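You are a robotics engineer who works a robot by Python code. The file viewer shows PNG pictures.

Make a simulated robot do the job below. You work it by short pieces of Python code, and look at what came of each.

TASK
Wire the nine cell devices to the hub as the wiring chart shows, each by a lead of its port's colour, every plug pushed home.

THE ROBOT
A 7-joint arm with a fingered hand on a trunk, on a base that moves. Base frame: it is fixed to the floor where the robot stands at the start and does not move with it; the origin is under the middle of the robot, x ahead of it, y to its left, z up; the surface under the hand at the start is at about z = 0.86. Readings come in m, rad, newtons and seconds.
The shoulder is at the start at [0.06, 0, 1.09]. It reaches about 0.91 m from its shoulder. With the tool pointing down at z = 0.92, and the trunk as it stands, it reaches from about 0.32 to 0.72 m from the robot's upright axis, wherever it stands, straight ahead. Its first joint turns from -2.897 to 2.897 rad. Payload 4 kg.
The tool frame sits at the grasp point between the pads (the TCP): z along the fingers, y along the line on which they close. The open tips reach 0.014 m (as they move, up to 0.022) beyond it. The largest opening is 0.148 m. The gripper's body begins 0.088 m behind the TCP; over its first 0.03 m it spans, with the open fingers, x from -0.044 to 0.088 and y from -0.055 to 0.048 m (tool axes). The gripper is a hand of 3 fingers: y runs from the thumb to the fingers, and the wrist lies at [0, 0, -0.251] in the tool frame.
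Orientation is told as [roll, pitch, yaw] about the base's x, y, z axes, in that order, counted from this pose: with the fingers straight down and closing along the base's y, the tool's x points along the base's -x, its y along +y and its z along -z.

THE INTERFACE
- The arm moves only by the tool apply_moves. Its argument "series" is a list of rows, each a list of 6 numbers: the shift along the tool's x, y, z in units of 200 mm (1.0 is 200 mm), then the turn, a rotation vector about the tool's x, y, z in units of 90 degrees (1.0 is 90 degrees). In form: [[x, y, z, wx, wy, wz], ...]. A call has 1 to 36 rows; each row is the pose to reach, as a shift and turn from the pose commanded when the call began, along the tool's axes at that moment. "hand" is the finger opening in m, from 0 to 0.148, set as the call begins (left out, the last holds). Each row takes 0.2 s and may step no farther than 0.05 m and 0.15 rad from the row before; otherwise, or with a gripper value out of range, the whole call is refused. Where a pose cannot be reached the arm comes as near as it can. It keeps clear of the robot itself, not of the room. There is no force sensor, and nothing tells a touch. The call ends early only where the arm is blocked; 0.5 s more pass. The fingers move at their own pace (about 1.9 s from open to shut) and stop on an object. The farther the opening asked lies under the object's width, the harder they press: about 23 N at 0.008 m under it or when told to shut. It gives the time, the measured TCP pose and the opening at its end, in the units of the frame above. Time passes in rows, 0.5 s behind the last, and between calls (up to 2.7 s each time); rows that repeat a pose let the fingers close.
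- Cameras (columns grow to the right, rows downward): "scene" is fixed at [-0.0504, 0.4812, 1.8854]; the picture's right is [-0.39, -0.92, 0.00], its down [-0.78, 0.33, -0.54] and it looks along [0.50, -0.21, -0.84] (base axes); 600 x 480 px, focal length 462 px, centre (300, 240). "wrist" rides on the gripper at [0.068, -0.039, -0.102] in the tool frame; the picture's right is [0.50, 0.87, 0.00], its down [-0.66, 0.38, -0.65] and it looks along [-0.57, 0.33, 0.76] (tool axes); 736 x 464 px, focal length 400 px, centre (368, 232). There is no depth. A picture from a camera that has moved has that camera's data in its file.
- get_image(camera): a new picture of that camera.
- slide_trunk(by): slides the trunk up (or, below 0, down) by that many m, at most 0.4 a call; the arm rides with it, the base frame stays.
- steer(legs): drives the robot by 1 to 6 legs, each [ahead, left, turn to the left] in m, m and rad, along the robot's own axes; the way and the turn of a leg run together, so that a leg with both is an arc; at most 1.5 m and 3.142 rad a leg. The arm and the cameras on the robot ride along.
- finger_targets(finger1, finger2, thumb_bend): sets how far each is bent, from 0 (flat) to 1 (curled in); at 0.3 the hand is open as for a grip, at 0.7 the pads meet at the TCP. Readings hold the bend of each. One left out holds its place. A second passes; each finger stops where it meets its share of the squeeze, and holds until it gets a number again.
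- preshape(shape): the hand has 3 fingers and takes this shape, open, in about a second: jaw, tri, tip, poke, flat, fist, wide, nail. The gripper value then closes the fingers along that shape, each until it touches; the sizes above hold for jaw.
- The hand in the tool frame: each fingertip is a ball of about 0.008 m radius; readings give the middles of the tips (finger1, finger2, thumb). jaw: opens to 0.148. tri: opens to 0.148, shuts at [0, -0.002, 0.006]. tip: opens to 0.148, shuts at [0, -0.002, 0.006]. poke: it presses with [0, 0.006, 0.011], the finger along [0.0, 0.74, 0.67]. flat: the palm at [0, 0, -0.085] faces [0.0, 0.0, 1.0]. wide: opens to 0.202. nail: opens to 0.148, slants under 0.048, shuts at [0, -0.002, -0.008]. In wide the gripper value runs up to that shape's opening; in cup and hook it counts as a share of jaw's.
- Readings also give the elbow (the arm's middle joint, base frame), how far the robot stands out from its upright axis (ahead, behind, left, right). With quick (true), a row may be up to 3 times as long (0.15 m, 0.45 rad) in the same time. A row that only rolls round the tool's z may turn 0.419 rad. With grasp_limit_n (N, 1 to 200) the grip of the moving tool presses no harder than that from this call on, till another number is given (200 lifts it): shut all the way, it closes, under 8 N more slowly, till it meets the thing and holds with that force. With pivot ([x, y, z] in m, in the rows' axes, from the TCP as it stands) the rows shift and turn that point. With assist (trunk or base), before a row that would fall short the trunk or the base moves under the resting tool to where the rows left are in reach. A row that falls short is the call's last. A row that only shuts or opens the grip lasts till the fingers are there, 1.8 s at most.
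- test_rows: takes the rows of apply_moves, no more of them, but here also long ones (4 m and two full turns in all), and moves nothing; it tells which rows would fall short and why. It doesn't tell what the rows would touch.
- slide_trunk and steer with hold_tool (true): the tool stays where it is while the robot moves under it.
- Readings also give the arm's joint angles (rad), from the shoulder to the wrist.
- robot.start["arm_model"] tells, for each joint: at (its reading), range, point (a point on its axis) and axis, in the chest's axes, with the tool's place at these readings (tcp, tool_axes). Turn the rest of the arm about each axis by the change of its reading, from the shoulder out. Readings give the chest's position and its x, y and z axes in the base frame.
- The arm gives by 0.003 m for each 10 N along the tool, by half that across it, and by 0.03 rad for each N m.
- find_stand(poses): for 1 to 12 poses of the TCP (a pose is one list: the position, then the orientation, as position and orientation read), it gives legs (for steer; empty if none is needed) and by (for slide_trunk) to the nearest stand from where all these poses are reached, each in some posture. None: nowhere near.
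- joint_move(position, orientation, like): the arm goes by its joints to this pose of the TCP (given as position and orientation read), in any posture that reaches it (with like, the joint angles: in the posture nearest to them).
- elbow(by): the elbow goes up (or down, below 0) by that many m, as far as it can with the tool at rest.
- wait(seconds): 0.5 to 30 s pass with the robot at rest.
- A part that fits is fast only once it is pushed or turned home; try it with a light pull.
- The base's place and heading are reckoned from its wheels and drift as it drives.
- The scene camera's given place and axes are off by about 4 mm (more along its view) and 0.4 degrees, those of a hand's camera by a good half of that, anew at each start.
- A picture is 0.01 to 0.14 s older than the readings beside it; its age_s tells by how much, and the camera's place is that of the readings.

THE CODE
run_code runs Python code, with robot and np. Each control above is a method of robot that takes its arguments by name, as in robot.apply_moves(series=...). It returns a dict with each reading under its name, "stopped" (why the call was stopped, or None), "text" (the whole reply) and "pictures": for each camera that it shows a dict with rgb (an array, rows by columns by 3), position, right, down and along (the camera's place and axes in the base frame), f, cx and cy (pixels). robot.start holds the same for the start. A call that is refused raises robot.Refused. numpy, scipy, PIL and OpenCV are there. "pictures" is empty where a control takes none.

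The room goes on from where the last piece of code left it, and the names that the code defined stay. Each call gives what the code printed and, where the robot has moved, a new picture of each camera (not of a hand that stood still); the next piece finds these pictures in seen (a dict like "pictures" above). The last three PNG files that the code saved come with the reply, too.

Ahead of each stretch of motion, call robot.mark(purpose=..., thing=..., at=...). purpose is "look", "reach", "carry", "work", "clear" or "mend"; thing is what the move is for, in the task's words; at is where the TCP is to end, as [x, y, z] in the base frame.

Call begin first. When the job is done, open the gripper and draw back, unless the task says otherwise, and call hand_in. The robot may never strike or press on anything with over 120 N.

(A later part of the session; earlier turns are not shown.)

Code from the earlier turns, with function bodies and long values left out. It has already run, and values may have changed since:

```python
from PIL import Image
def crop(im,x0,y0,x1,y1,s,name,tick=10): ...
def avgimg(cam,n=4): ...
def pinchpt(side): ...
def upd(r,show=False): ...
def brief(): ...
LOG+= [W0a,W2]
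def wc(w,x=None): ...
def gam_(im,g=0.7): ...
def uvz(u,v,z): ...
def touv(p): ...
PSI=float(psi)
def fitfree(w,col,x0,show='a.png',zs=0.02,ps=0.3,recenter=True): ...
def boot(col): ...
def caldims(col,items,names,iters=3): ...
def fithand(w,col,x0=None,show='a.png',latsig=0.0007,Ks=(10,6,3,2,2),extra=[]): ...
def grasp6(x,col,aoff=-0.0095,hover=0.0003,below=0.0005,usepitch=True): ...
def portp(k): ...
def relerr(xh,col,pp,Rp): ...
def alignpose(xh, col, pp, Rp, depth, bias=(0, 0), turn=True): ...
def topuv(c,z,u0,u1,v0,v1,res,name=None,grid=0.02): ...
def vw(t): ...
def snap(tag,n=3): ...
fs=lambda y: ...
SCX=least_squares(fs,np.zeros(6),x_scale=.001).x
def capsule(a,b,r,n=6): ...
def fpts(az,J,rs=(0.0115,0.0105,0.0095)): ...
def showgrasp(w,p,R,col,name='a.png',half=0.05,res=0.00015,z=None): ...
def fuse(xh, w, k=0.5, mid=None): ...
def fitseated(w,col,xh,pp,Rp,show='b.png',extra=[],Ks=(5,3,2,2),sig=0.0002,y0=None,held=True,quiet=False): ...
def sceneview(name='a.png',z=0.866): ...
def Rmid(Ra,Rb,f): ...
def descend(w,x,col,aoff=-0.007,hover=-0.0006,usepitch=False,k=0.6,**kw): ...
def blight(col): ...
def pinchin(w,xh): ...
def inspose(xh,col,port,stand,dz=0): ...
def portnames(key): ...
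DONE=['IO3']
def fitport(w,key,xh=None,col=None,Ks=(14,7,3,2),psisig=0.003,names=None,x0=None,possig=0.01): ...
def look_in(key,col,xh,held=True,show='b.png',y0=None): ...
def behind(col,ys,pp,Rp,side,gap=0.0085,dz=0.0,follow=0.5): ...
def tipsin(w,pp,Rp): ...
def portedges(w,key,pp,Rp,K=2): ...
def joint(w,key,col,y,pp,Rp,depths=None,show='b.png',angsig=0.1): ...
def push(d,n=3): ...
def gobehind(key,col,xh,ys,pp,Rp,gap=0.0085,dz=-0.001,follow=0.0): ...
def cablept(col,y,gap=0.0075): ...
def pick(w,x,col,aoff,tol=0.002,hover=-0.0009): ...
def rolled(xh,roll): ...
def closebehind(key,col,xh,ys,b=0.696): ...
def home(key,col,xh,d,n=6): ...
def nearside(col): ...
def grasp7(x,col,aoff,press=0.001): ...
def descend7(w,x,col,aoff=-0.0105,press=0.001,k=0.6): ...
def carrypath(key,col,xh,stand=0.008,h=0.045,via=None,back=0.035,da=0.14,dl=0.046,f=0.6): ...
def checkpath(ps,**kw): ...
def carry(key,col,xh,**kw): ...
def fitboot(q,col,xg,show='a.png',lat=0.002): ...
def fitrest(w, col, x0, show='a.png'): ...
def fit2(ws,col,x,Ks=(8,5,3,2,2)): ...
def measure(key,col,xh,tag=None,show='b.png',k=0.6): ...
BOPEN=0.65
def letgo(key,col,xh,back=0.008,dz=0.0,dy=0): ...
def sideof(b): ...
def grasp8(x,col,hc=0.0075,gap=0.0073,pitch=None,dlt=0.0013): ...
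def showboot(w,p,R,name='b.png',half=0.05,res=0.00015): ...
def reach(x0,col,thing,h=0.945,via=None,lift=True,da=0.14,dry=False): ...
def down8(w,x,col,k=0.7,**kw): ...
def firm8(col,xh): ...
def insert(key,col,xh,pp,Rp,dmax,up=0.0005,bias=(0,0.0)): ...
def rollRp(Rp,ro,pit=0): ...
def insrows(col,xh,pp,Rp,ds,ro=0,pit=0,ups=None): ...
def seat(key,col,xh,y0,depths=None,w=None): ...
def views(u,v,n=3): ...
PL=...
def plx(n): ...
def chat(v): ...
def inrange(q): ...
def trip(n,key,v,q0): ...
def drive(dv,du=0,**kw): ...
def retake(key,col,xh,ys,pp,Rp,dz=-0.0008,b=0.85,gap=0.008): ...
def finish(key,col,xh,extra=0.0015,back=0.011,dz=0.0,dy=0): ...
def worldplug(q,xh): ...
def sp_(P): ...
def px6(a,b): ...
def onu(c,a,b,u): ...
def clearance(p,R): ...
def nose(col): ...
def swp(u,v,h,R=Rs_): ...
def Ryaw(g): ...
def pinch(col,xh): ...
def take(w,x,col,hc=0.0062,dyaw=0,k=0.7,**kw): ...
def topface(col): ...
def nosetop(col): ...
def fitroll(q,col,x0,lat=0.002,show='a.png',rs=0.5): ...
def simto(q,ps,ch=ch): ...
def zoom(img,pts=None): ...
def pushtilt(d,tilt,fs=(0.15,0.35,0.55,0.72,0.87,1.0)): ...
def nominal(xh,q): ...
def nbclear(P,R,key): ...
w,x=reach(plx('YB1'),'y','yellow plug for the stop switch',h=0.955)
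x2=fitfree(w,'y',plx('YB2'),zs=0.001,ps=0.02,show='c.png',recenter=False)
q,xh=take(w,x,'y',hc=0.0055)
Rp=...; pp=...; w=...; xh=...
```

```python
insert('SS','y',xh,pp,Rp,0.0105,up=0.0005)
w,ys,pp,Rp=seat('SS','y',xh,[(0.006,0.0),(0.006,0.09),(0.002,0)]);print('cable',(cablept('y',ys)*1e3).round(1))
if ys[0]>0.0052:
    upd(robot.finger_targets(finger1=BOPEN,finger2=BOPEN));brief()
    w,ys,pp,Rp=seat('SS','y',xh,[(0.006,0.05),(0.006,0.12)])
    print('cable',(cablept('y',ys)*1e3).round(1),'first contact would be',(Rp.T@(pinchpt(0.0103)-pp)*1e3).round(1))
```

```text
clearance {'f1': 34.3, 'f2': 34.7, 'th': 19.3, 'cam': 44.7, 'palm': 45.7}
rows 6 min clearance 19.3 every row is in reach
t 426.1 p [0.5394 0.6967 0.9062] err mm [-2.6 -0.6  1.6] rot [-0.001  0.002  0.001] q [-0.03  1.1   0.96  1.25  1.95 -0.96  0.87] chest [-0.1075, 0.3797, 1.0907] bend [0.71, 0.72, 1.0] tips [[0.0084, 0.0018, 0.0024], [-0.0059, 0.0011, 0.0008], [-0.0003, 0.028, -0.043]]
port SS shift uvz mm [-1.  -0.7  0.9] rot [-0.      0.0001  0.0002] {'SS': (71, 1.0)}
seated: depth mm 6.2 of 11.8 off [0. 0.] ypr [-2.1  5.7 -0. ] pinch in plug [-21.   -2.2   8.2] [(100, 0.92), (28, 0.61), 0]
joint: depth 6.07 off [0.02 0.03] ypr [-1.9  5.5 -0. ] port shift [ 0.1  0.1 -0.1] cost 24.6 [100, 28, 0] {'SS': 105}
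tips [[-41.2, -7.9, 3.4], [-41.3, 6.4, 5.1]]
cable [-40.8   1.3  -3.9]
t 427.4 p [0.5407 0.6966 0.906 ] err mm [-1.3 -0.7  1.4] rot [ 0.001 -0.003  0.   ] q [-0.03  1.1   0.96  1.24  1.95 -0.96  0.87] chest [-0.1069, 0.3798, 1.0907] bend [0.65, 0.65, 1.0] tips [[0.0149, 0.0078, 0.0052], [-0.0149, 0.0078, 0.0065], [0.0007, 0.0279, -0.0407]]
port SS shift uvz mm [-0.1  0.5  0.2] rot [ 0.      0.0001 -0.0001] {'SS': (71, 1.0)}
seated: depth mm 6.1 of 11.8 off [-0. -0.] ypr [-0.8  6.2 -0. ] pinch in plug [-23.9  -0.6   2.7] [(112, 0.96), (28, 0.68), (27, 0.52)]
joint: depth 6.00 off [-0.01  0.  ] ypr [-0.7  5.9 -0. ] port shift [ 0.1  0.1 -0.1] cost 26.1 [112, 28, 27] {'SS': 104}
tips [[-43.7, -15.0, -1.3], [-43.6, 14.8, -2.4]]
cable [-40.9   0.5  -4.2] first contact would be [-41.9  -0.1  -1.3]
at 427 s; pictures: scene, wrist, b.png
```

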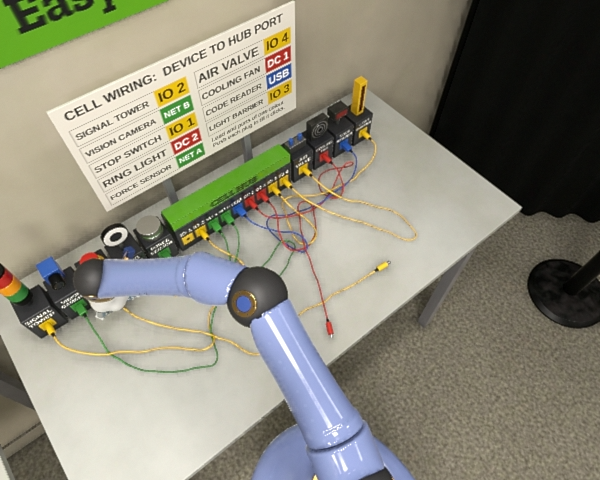

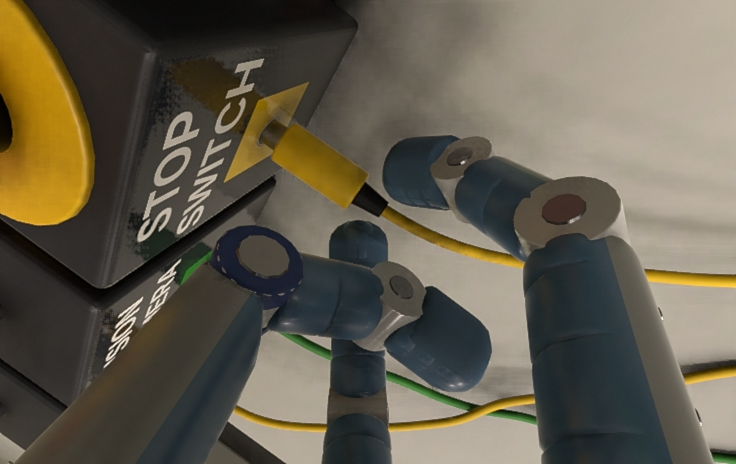

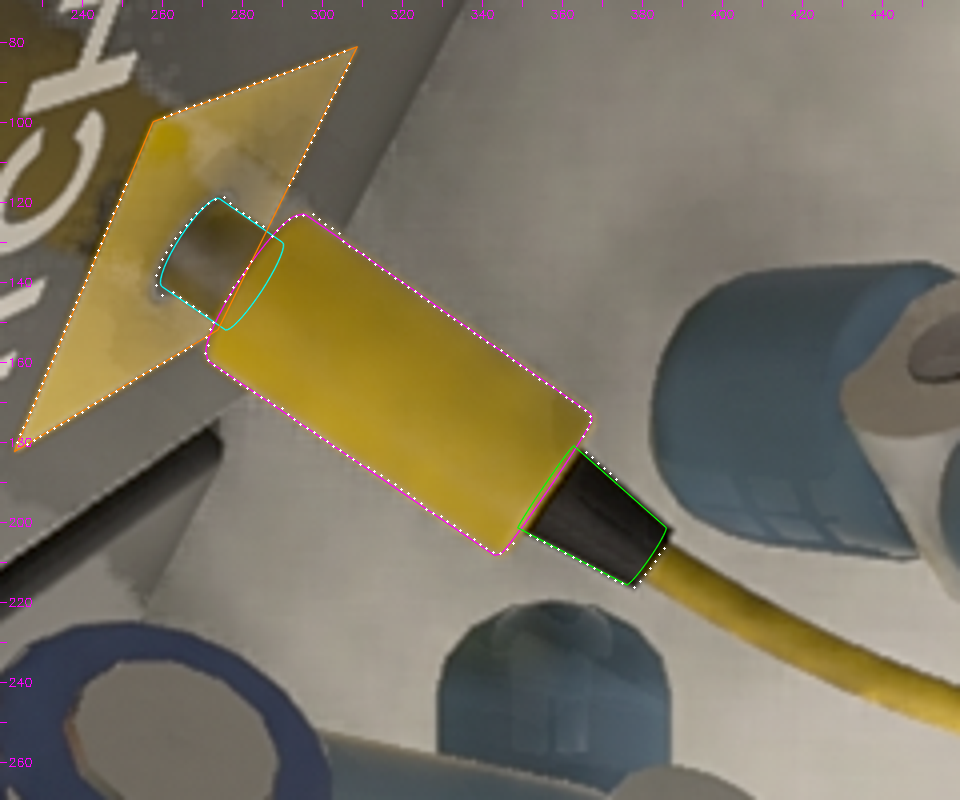

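```python
ys[3]=0
w,ys,pp,Rp=retake('SS','y',xh,ys,pp,Rp,dz=-0.0002)
```

```text
[ 0.4986  0.041  -3.2091]
t 428.3 p [0.5428 0.698  0.902 ] err mm [0.3 0.5 0.6] rot [ 0.001 -0.003  0.   ] q [-0.03  1.11  0.96  1.24  1.95 -0.96  0.87] chest [-0.1069, 0.3798, 1.0907] bend [0.65, 0.65, 1.0] tips [[0.0149, 0.0078, 0.0052], [-0.0149, 0.0078, 0.0065], [0.0007, 0.028, -0.038]]
t 429.3 p [0.5419 0.698  0.9014] err mm [-0.6  0.5 -0. ] rot [ 0.    -0.001  0.   ] q [-0.03  1.1   0.96  1.24  1.95 -0.96  0.87] chest [-0.1071, 0.3798, 1.0907] bend [0.71, 0.71, 1.0] tips [[0.0077, 0.0018, 0.0023], [-0.0081, 0.0015, 0.0005], [-0.0001, 0.0278, -0.0402]]
port SS shift uvz mm [-1.8  0.6  0.7] rot [-0.     -0.      0.0003] {'SS': (70, 1.0)}
seated: depth mm 6.9 of 11.8 off [0. 0.] ypr [-3.7  1.  -0. ] pinch in plug [-20.7  -2.6   1.2] [(96, 0.86), (25, 0.72), (16, 0.94)]
joint: depth 6.89 off [0.1  0.06] ypr [-3.5  1.1 -0. ] port shift [-0.   0.   0.1] cost 24.7 [95, 25, 16] {'SS': 102}
tips [[-39.3, -7.9, -0.5], [-39.9, 7.9, 1.3]]
cable [-40.1   2.5  -0.7]
at 429 s; pictures: scene, wrist, b.png
```

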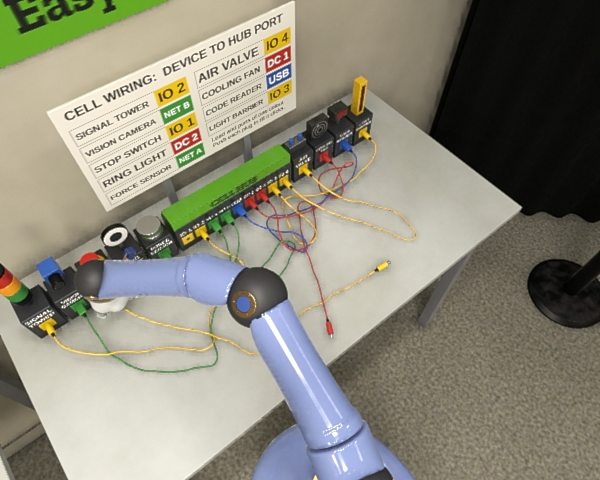

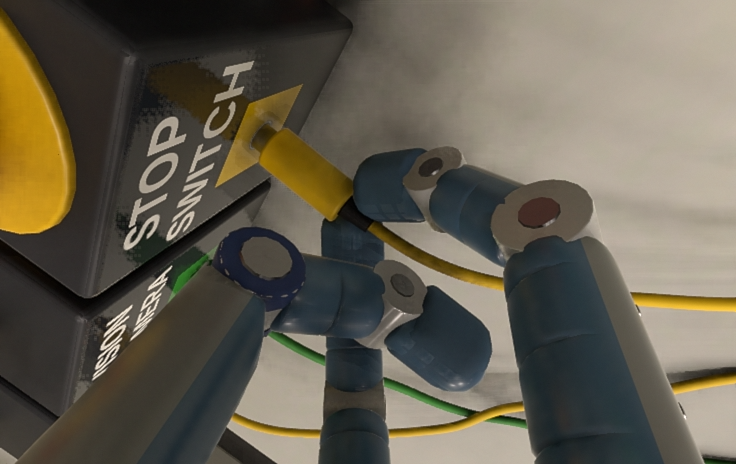

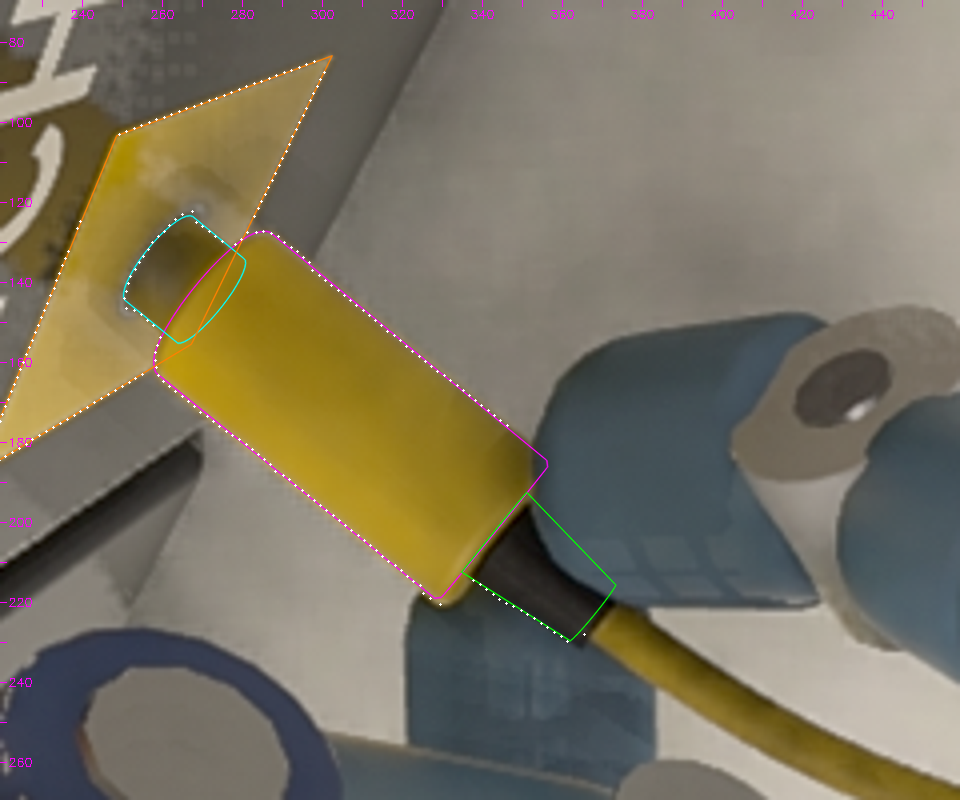

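```python
w,ys,pp,Rp=home('SS','y',xh,[0.014,-0.0007,0.0008],6)
```

```text
t 431.0 p [0.5509 0.7003 0.902 ] err mm [-5.3 -0.1 -0.2] rot [-0.003  0.006 -0.002] q [-0.05  1.14  0.96  1.17  1.96 -0.98  0.83] chest [-0.1073, 0.3807, 1.0916] bend [0.7, 0.71, 1.0] tips [[0.0075, 0.0073, 0.0016], [-0.0071, 0.0078, 0.0027], [-0.0001, 0.0278, -0.0402]]
port SS shift uvz mm [-0.2 -0.2  1.2] rot [-0.      0.0002 -0.0005] {'SS': (57, 1.0)}
seated: depth mm 10.1 of 11.8 off [0. 0.] ypr [-3.2  0.3 -0. ] pinch in plug [-19.4  -2.2  -2. ] [(99, 0.84), (14, 0.57), (15, 0.93)]
joint: depth 10.10 off [0.06 0.03] ypr [-3.   0.4  0. ] port shift [-0.   0.   0.1] cost 30.2 [98, 15, 15] {'SS': 83}
tips [[-34.9, -7.5, -1.6], [-35.1, 7.1, -2.8]]
cable [-37.    2.   -0.2]
at 431 s; pictures: scene, wrist, b.png
```

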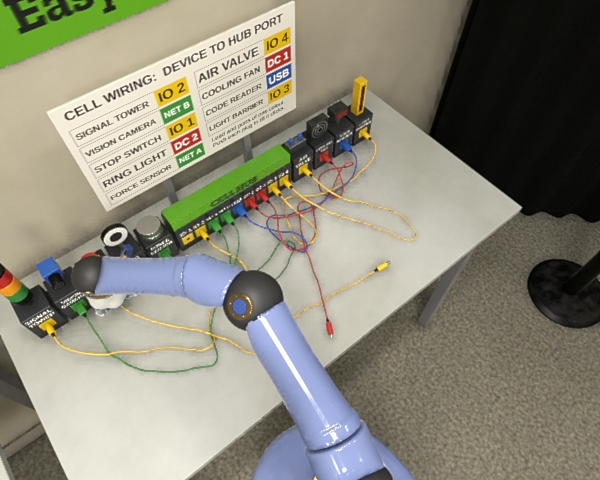

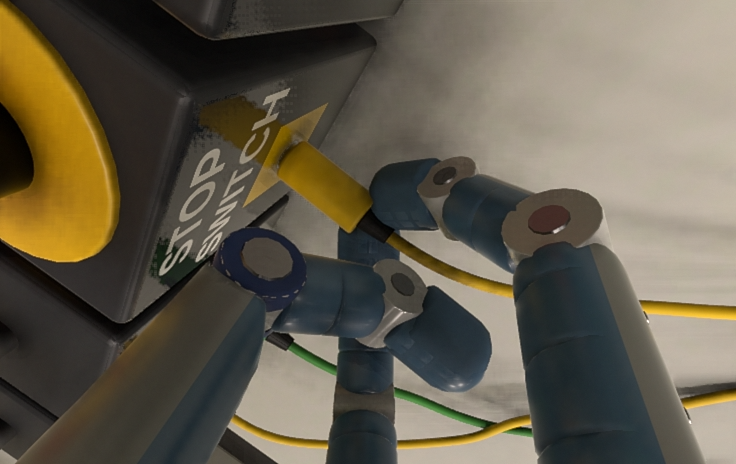

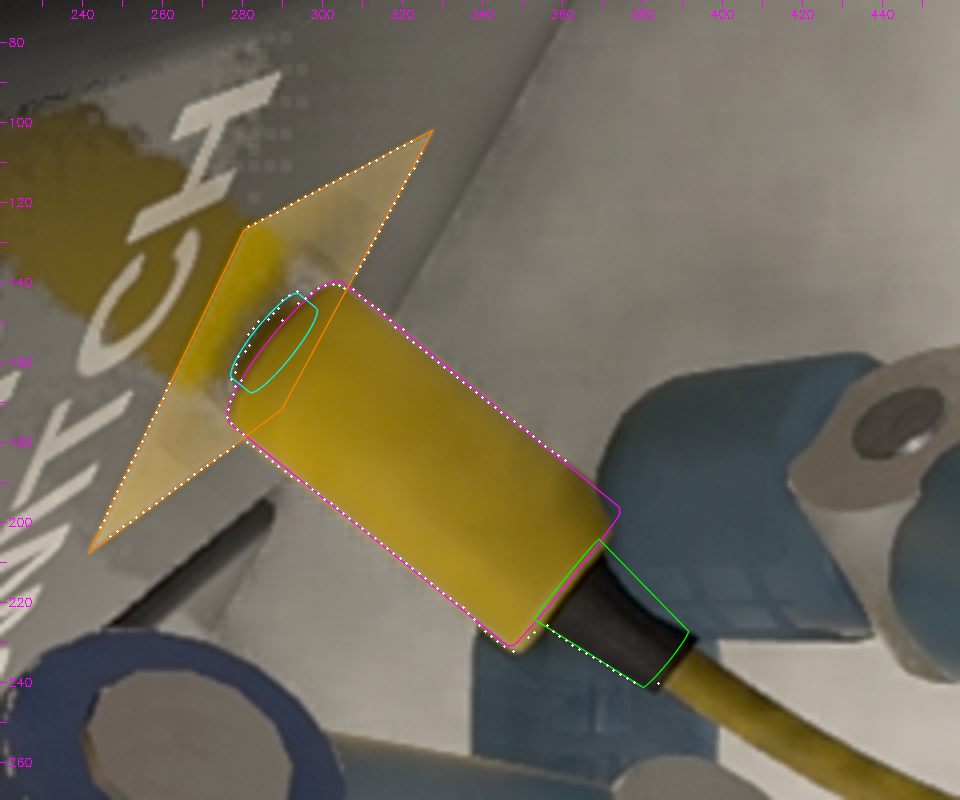

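```python
w,ys,pp,Rp=home('SS','y',xh,[0.003,-0.0006,0.0003],2)
```

```text
t 431.5 p [0.5533 0.7005 0.9018] err mm [-5.9 -0.2 -0.7] rot [-0.001  0.004  0.   ] q [-0.06  1.14  0.96  1.15  1.96 -0.99  0.82] chest [-0.1076, 0.3807, 1.0916] bend [0.7, 0.71, 1.0] tips [[0.0075, 0.0073, 0.0016], [-0.0071, 0.0078, 0.0027], [-0.0001, 0.0278, -0.0402]]
port SS shift uvz mm [-0.2  0.   0.1] rot [-0.      0.0001 -0.0001] {'SS': (47, 1.0)}
seated: depth mm 11.3 of 11.8 off [0.1 0. ] ypr [-4.3  1.7 -0. ] pinch in plug [-18.3  -2.9  -1.1] [(82, 0.83), 0, (14, 0.93)]
joint: depth 11.22 off [0.08 0.05] ypr [-3.5  1.2  0. ] port shift [ 0.1  0.2 -0.1] cost 21.8 [84, 0, 14] {'SS': 68}
tips [[-32.8, -7.8, -1.4], [-33.0, 6.8, -2.6]]
cable [-35.8   2.3  -0.7]
at 431 s; pictures: scene, wrist, b.png
```

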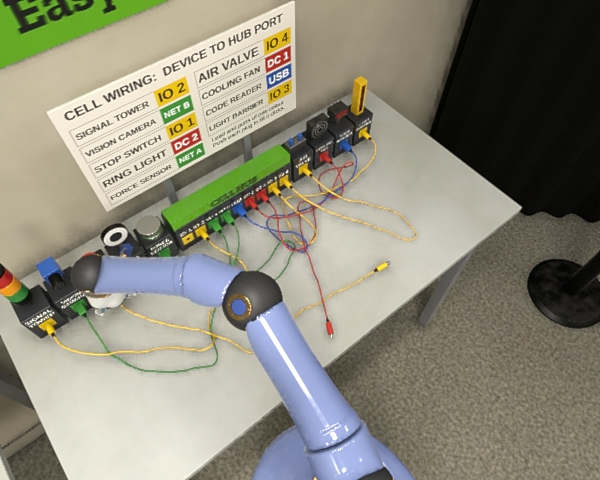

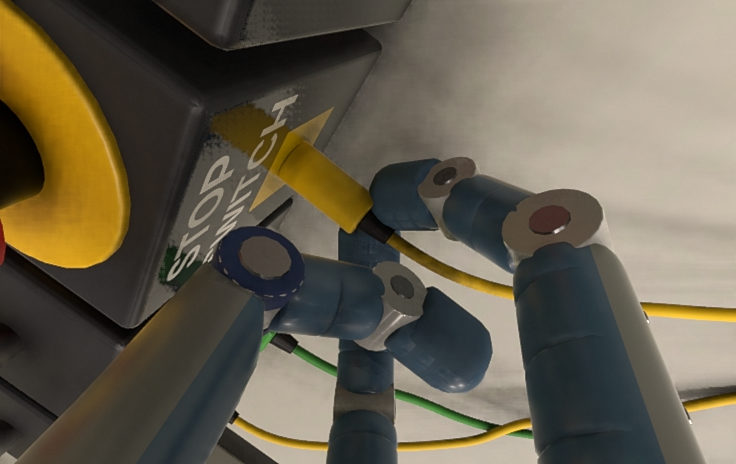

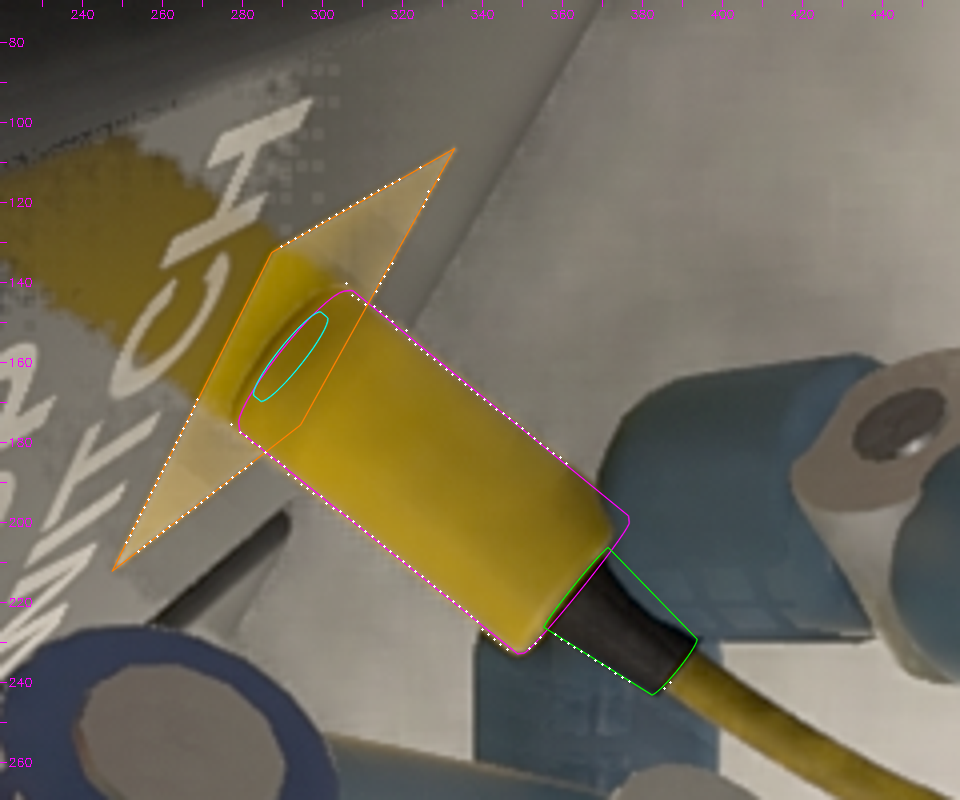

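```python
w,ys,pp,Rp=finish('SS','y',xh,extra=0,back=0.012,dz=-0.001)
DONE.append('SS')
sc=sceneview('c.png');topuv(sc,0.867,0.30,0.46,0.08,0.26,0.0002,'a.png',0.02);0
```

```text
t 432.1 p [0.5478 0.6983 0.8996] err mm [ 0.2  0.8 -1.9] rot [-0.001 -0.001  0.   ] q [-0.04  1.12  0.96  1.21  1.95 -0.96  0.86] chest [-0.1061, 0.3804, 1.0905] bend [0.72, 0.72, 1.0] tips [[0.0067, 0.0011, 0.0006], [-0.0075, 0.0026, 0.0012], [-0.0001, 0.0278, -0.0402]]
t 433.4 p [0.5498 0.6988 0.9011] err mm [ 2.2  1.3 -0.4] rot [-0.001 -0.001  0.   ] q [-0.04  1.12  0.96  1.21  1.95 -0.96  0.85] chest [-0.1065, 0.3801, 1.0905] bend [0.66, 0.65, 1.0] tips [[0.0153, 0.0076, 0.0058], [-0.0155, 0.0086, 0.0054], [-0.0001, 0.0278, -0.0402]]
port SS shift uvz mm [-1.2 -0.8 -0.1] rot [0. 0. 0.] {'SS': (60, 0.98)}
seated: depth mm 11.3 of 11.8 off [0. 0.] ypr [-3.4  3.6 -0. ] pinch in plug [-23.5  -4.4  -4.6] [(93, 0.91), 0, (39, 0.46)]
joint: depth 11.28 off [0.1  0.06] ypr [-3.   3.7 -0. ] port shift [0. 0. 0.] cost 19.8 [92, 0, 39] {'SS': 87}
tips [[-37.0, -17.6, -7.0], [-38.4, 13.2, -7.0]]
at 433 s; pictures: scene, wrist, b.png, c.png, a.png
```

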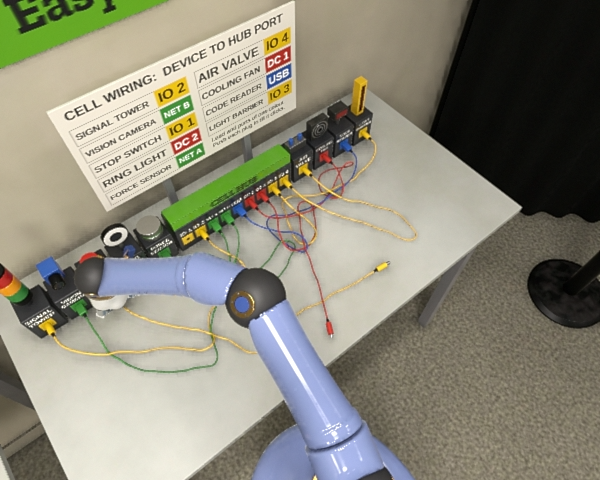

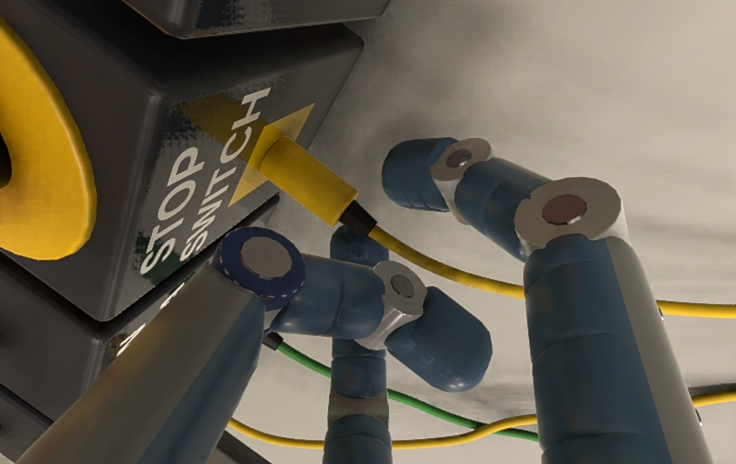

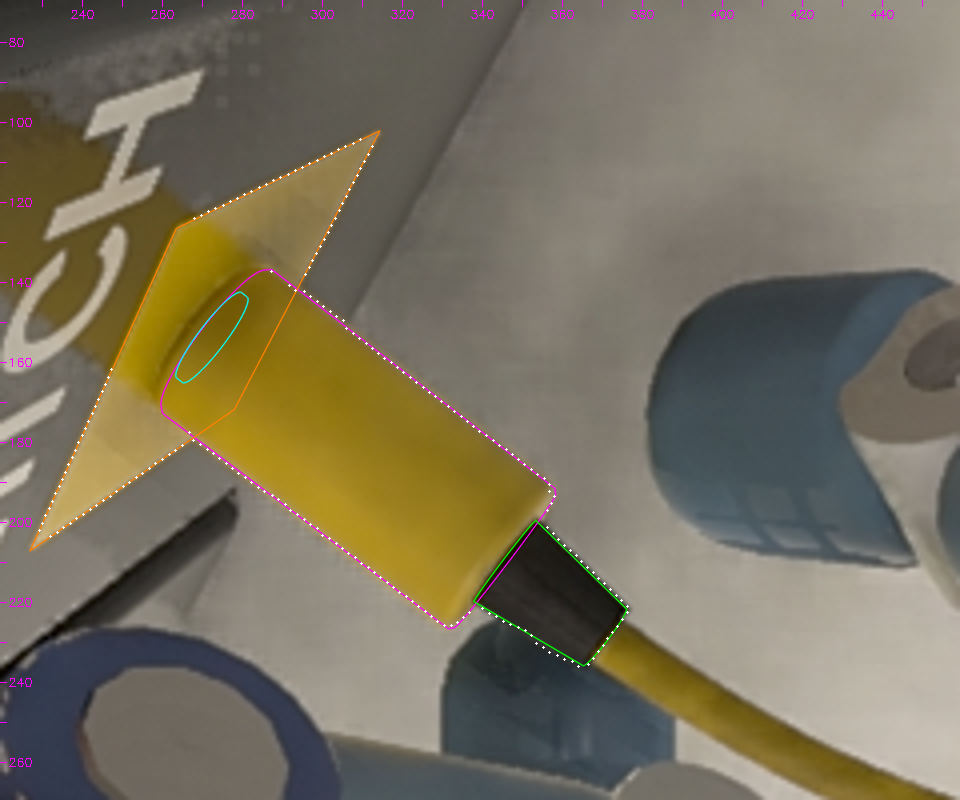

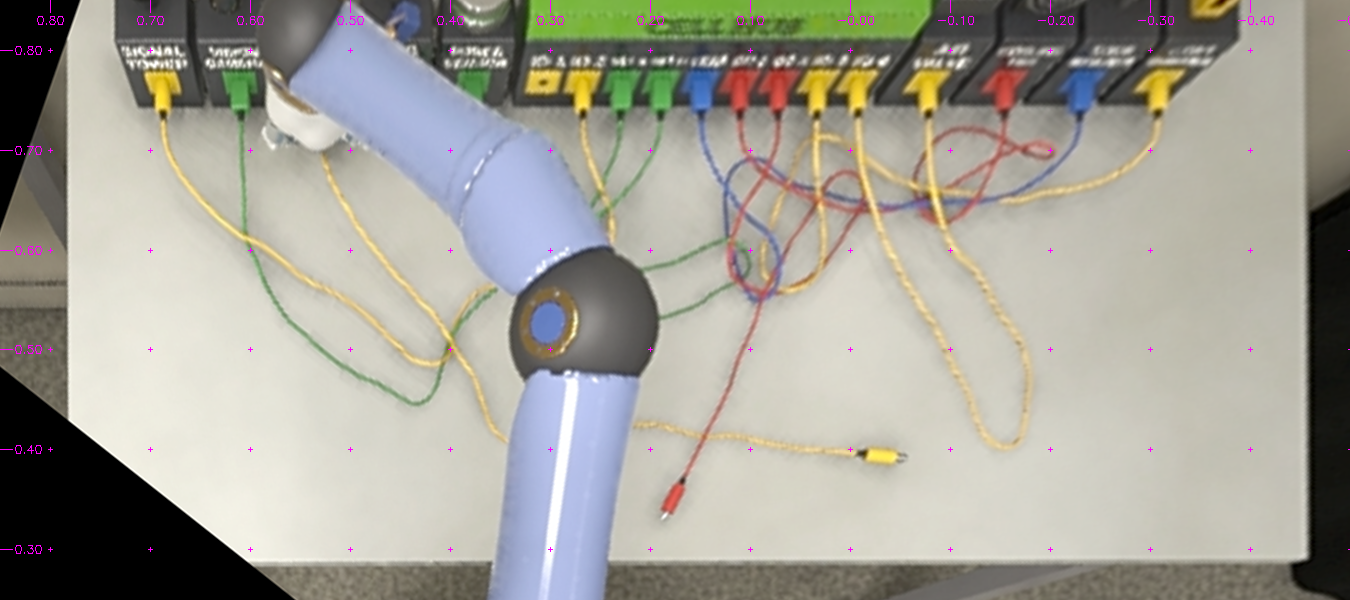

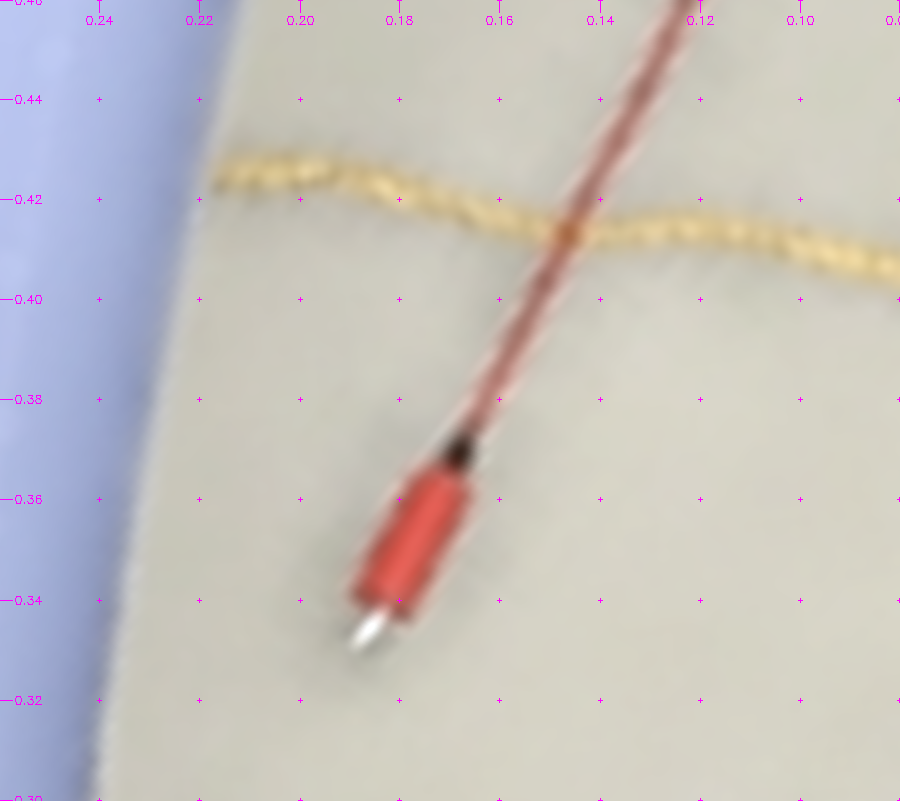

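```python
sc=wc(avgimg('scene',6),SCX);a=topuv(sc,0.868,0.50,0.74,-0.12,0.2,0.00035,None,0.02)
ims=[a]
for t in ([q_ for q_ in LOG if q_['tag']=='pre'][-1],[q_ for q_ in LOG if q_['tag']=='DC2in'][-1],[q_ for q_ in LOG if q_['tag']=='IO4in'][-1]):
    ims.append(topuv(wc(t),0.868,0.50,0.74,-0.12,0.2,0.00035,None,0.02))
Image.fromarray(np.vstack([np.hstack(ims[:2]),np.hstack(ims[2:])])).save('a.png')
t=[q_ for q_ in LOG if q_['tag']=='pre'][-3];crop(gam_(t['rgb'],0.8),0,290,130,464,6,'b.png');0
```

```text
at 433 s; pictures: a.png, b.png
```

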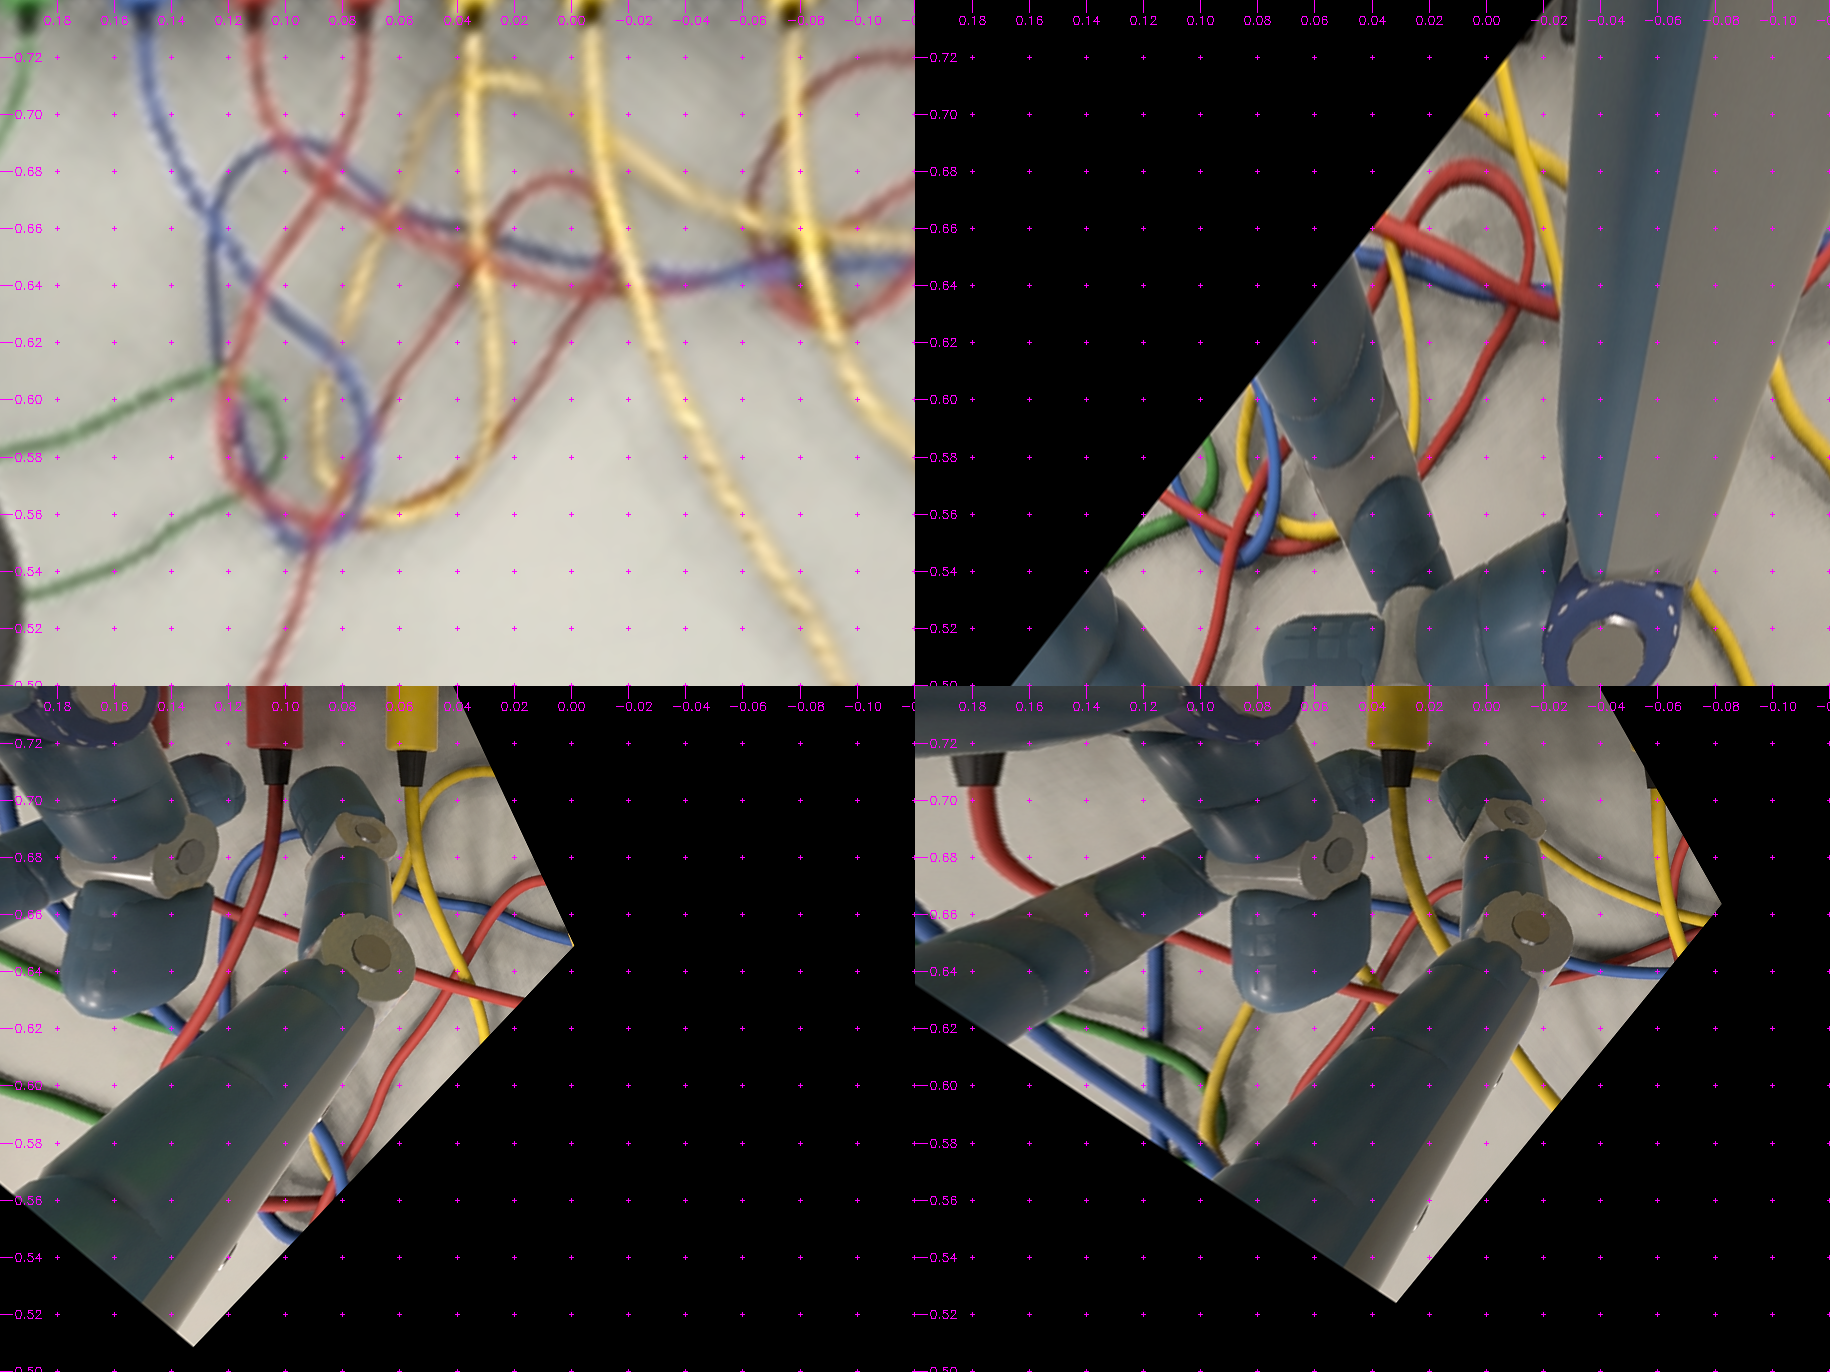

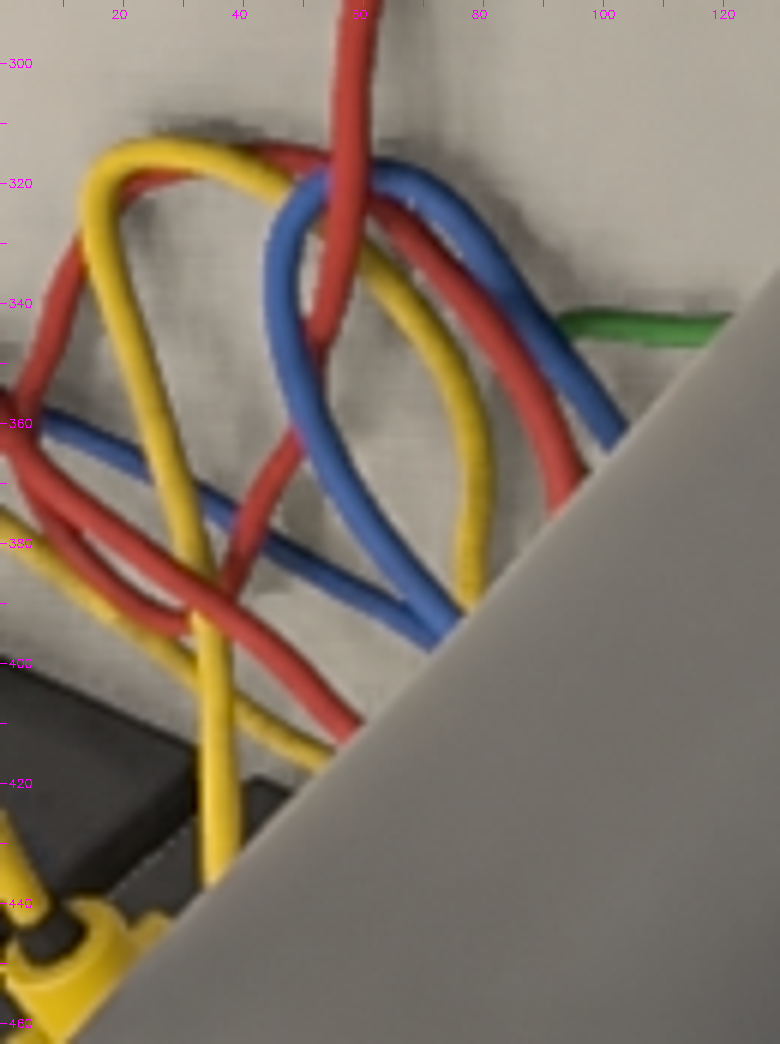

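```python
PL['RB2']=(0.349,0.1765,152)
w,x=reach(plx('RB2'),'r','red plug for the ring light',h=0.95);print(touv(x[:3]),np.degrees(x[3]-PSI))
```

```text
rows 22 min clearance 19.7 every row is in reach
t 438.3 p [0.3228 0.2554 0.9045] err mm [-0.5  1.  -0.4] rot [-0.003  0.001 -0.002] q [ 1.16  1.34  1.51  1.74  2.04 -1.74 -2.35] chest [-0.1071, 0.3817, 1.09] bend [0.65, 0.65, 1.0] tips [[0.0154, 0.0091, 0.0059], [-0.0149, 0.0087, 0.0061], [0.0005, 0.0278, -0.0391]]
plug r [0.2888 0.2638 0.8673] above rest mm -0.2 yaw 2.923 pitch,roll deg [ 0. -0.] [(100, 1.0), (22, 0.86), (30, 0.87)]
[0.3479 0.1788 0.8673] 152.2719537906629
at 438 s; pictures: scene, wrist, a.png, b.png
```

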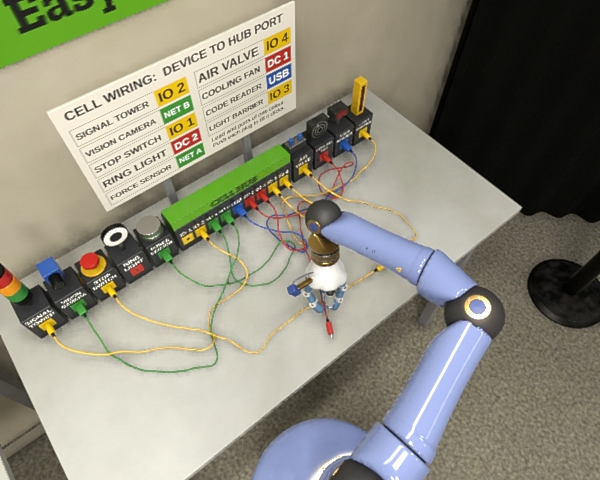

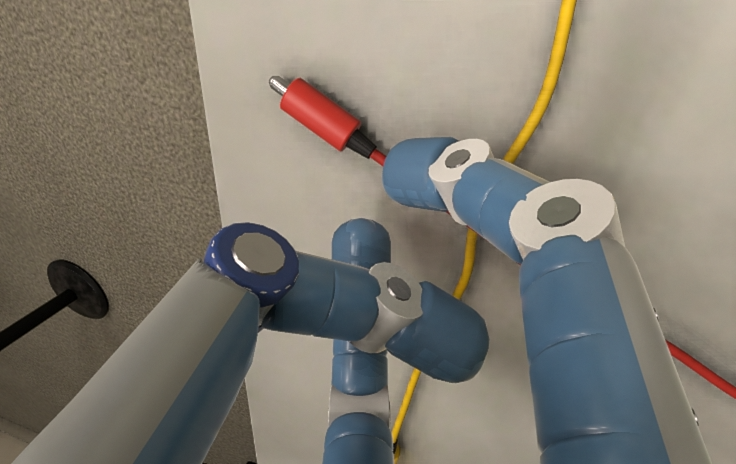

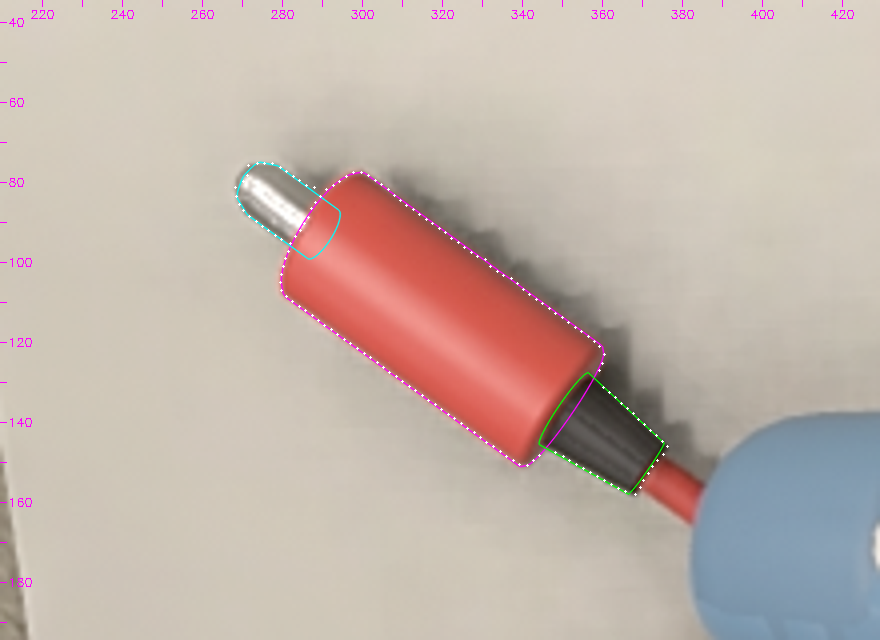

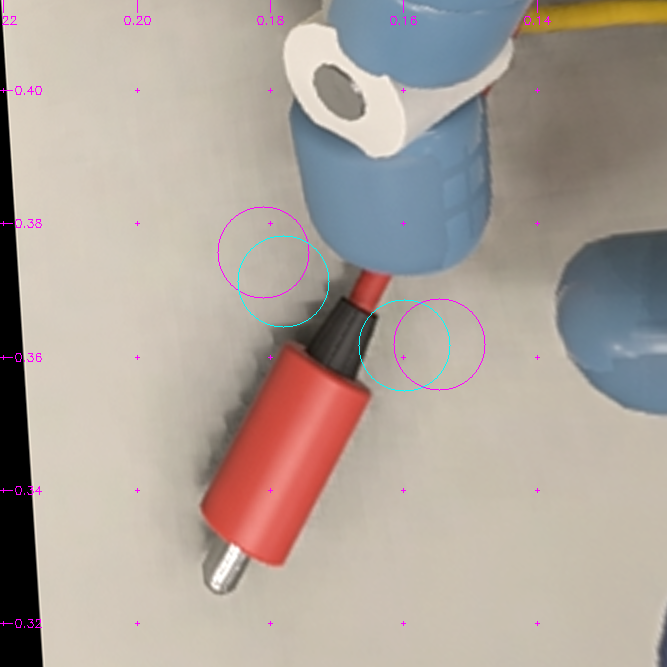

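```python
q,xh=take(w,x,'r',hc=0.0056)
```

```text
rows 4 min clearance 281.5 every row is in reach
t 439.6 p [0.3069 0.2606 0.8768] err mm [-0.7  1.1  1.3] rot [-0.004 -0.001  0.001] q [ 1.19  1.37  1.47  1.82  2.   -1.68 -2.32] chest [-0.1072, 0.3817, 1.0901] bend [0.66, 0.66, 1.0] tips [[0.0144, 0.0079, 0.005], [-0.0147, 0.008, 0.0051], [0.0005, 0.0278, -0.0391]]
hand: centre(G) mm [18.  -0.6 -6.1] ypr [-0.3  9.7  0. ] pinch in plug mm [-22.5   0.6   1.6] half gap 14.6 tip(G) [40.3 -0.7 -2.3] [(113, 1.0), (27, 0.78), (21, 0.67)]
first contact at [-20.3   0.5   1.4]
weak [[0.0083, 0.003, 0.0014], [-0.0096, 0.0031, 0.0018]]
t 442.0 p [0.3077 0.2615 0.876 ] err mm [0.1 2.  0.5] rot [-0.006 -0.001  0.003] q [ 1.19  1.37  1.46  1.82  2.   -1.67 -2.32] chest [-0.1071, 0.3816, 1.09] bend [0.72, 0.72, 1.0] tips [[0.0079, -0.0004, 0.001], [-0.0076, -0.0009, 0.0007], [-0.0003, 0.0264, -0.0419]]
hand: centre(G) mm [21.6 -1.3 -0.1] ypr [-0.6  8.9 -0. ] pinch in plug mm [-20.4   0.9   2.9] half gap 7.8 tip(G) [43.9 -1.5  3.4] [(111, 0.96), (28, 0.93), 0]
at 442 s; pictures: scene, wrist, a.png
```

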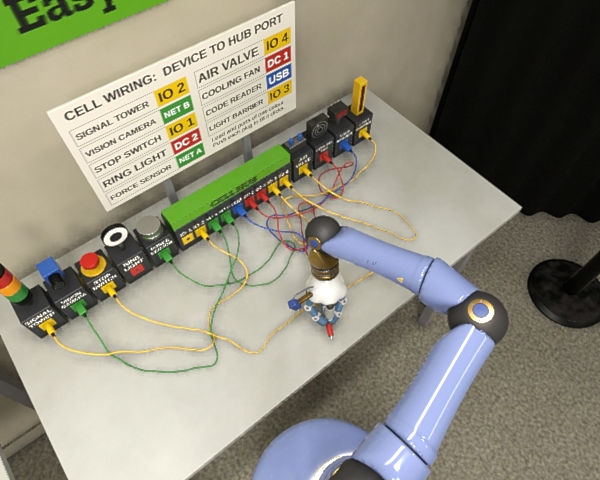

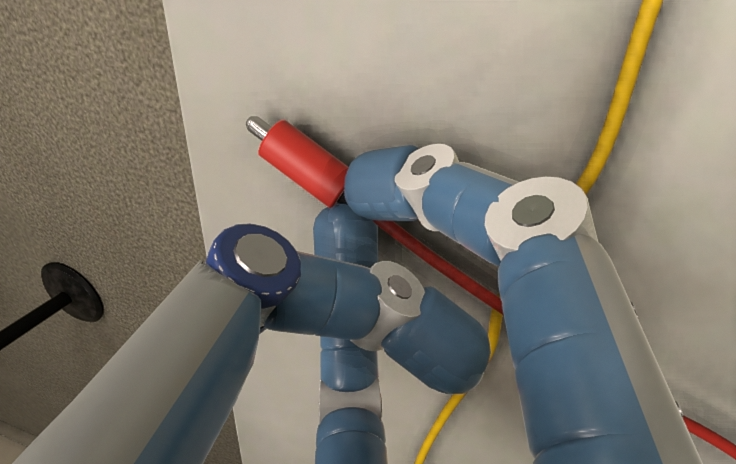

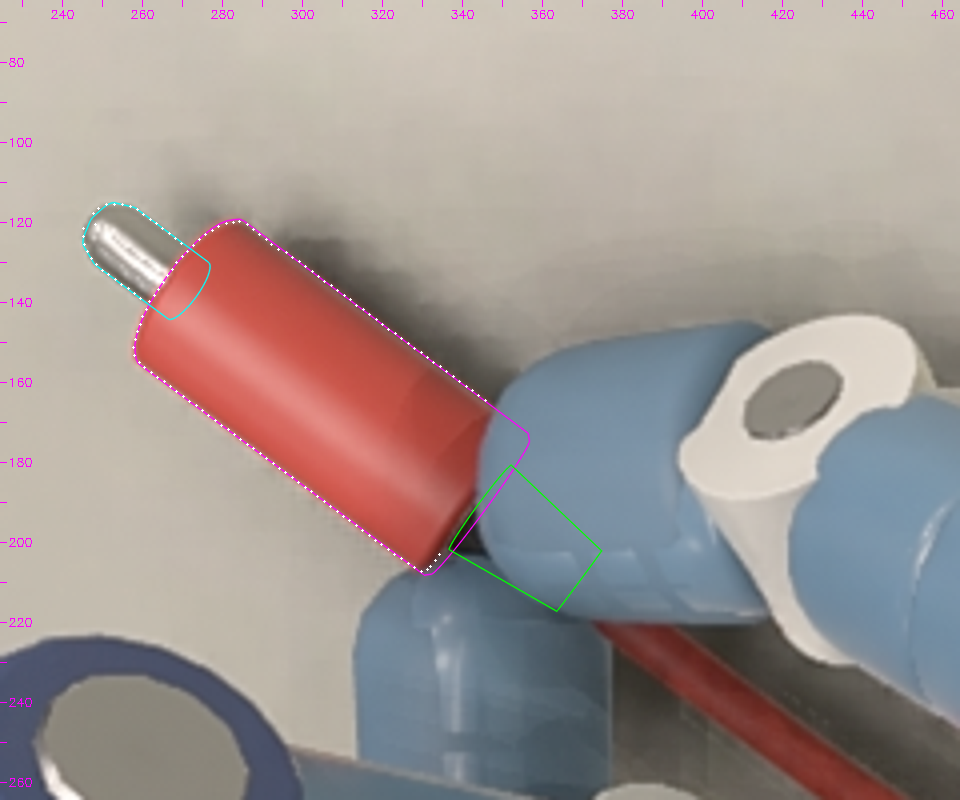

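```python
import inspect
sceneview('c.png')
```

```text
at 442 s; pictures: c.png
```

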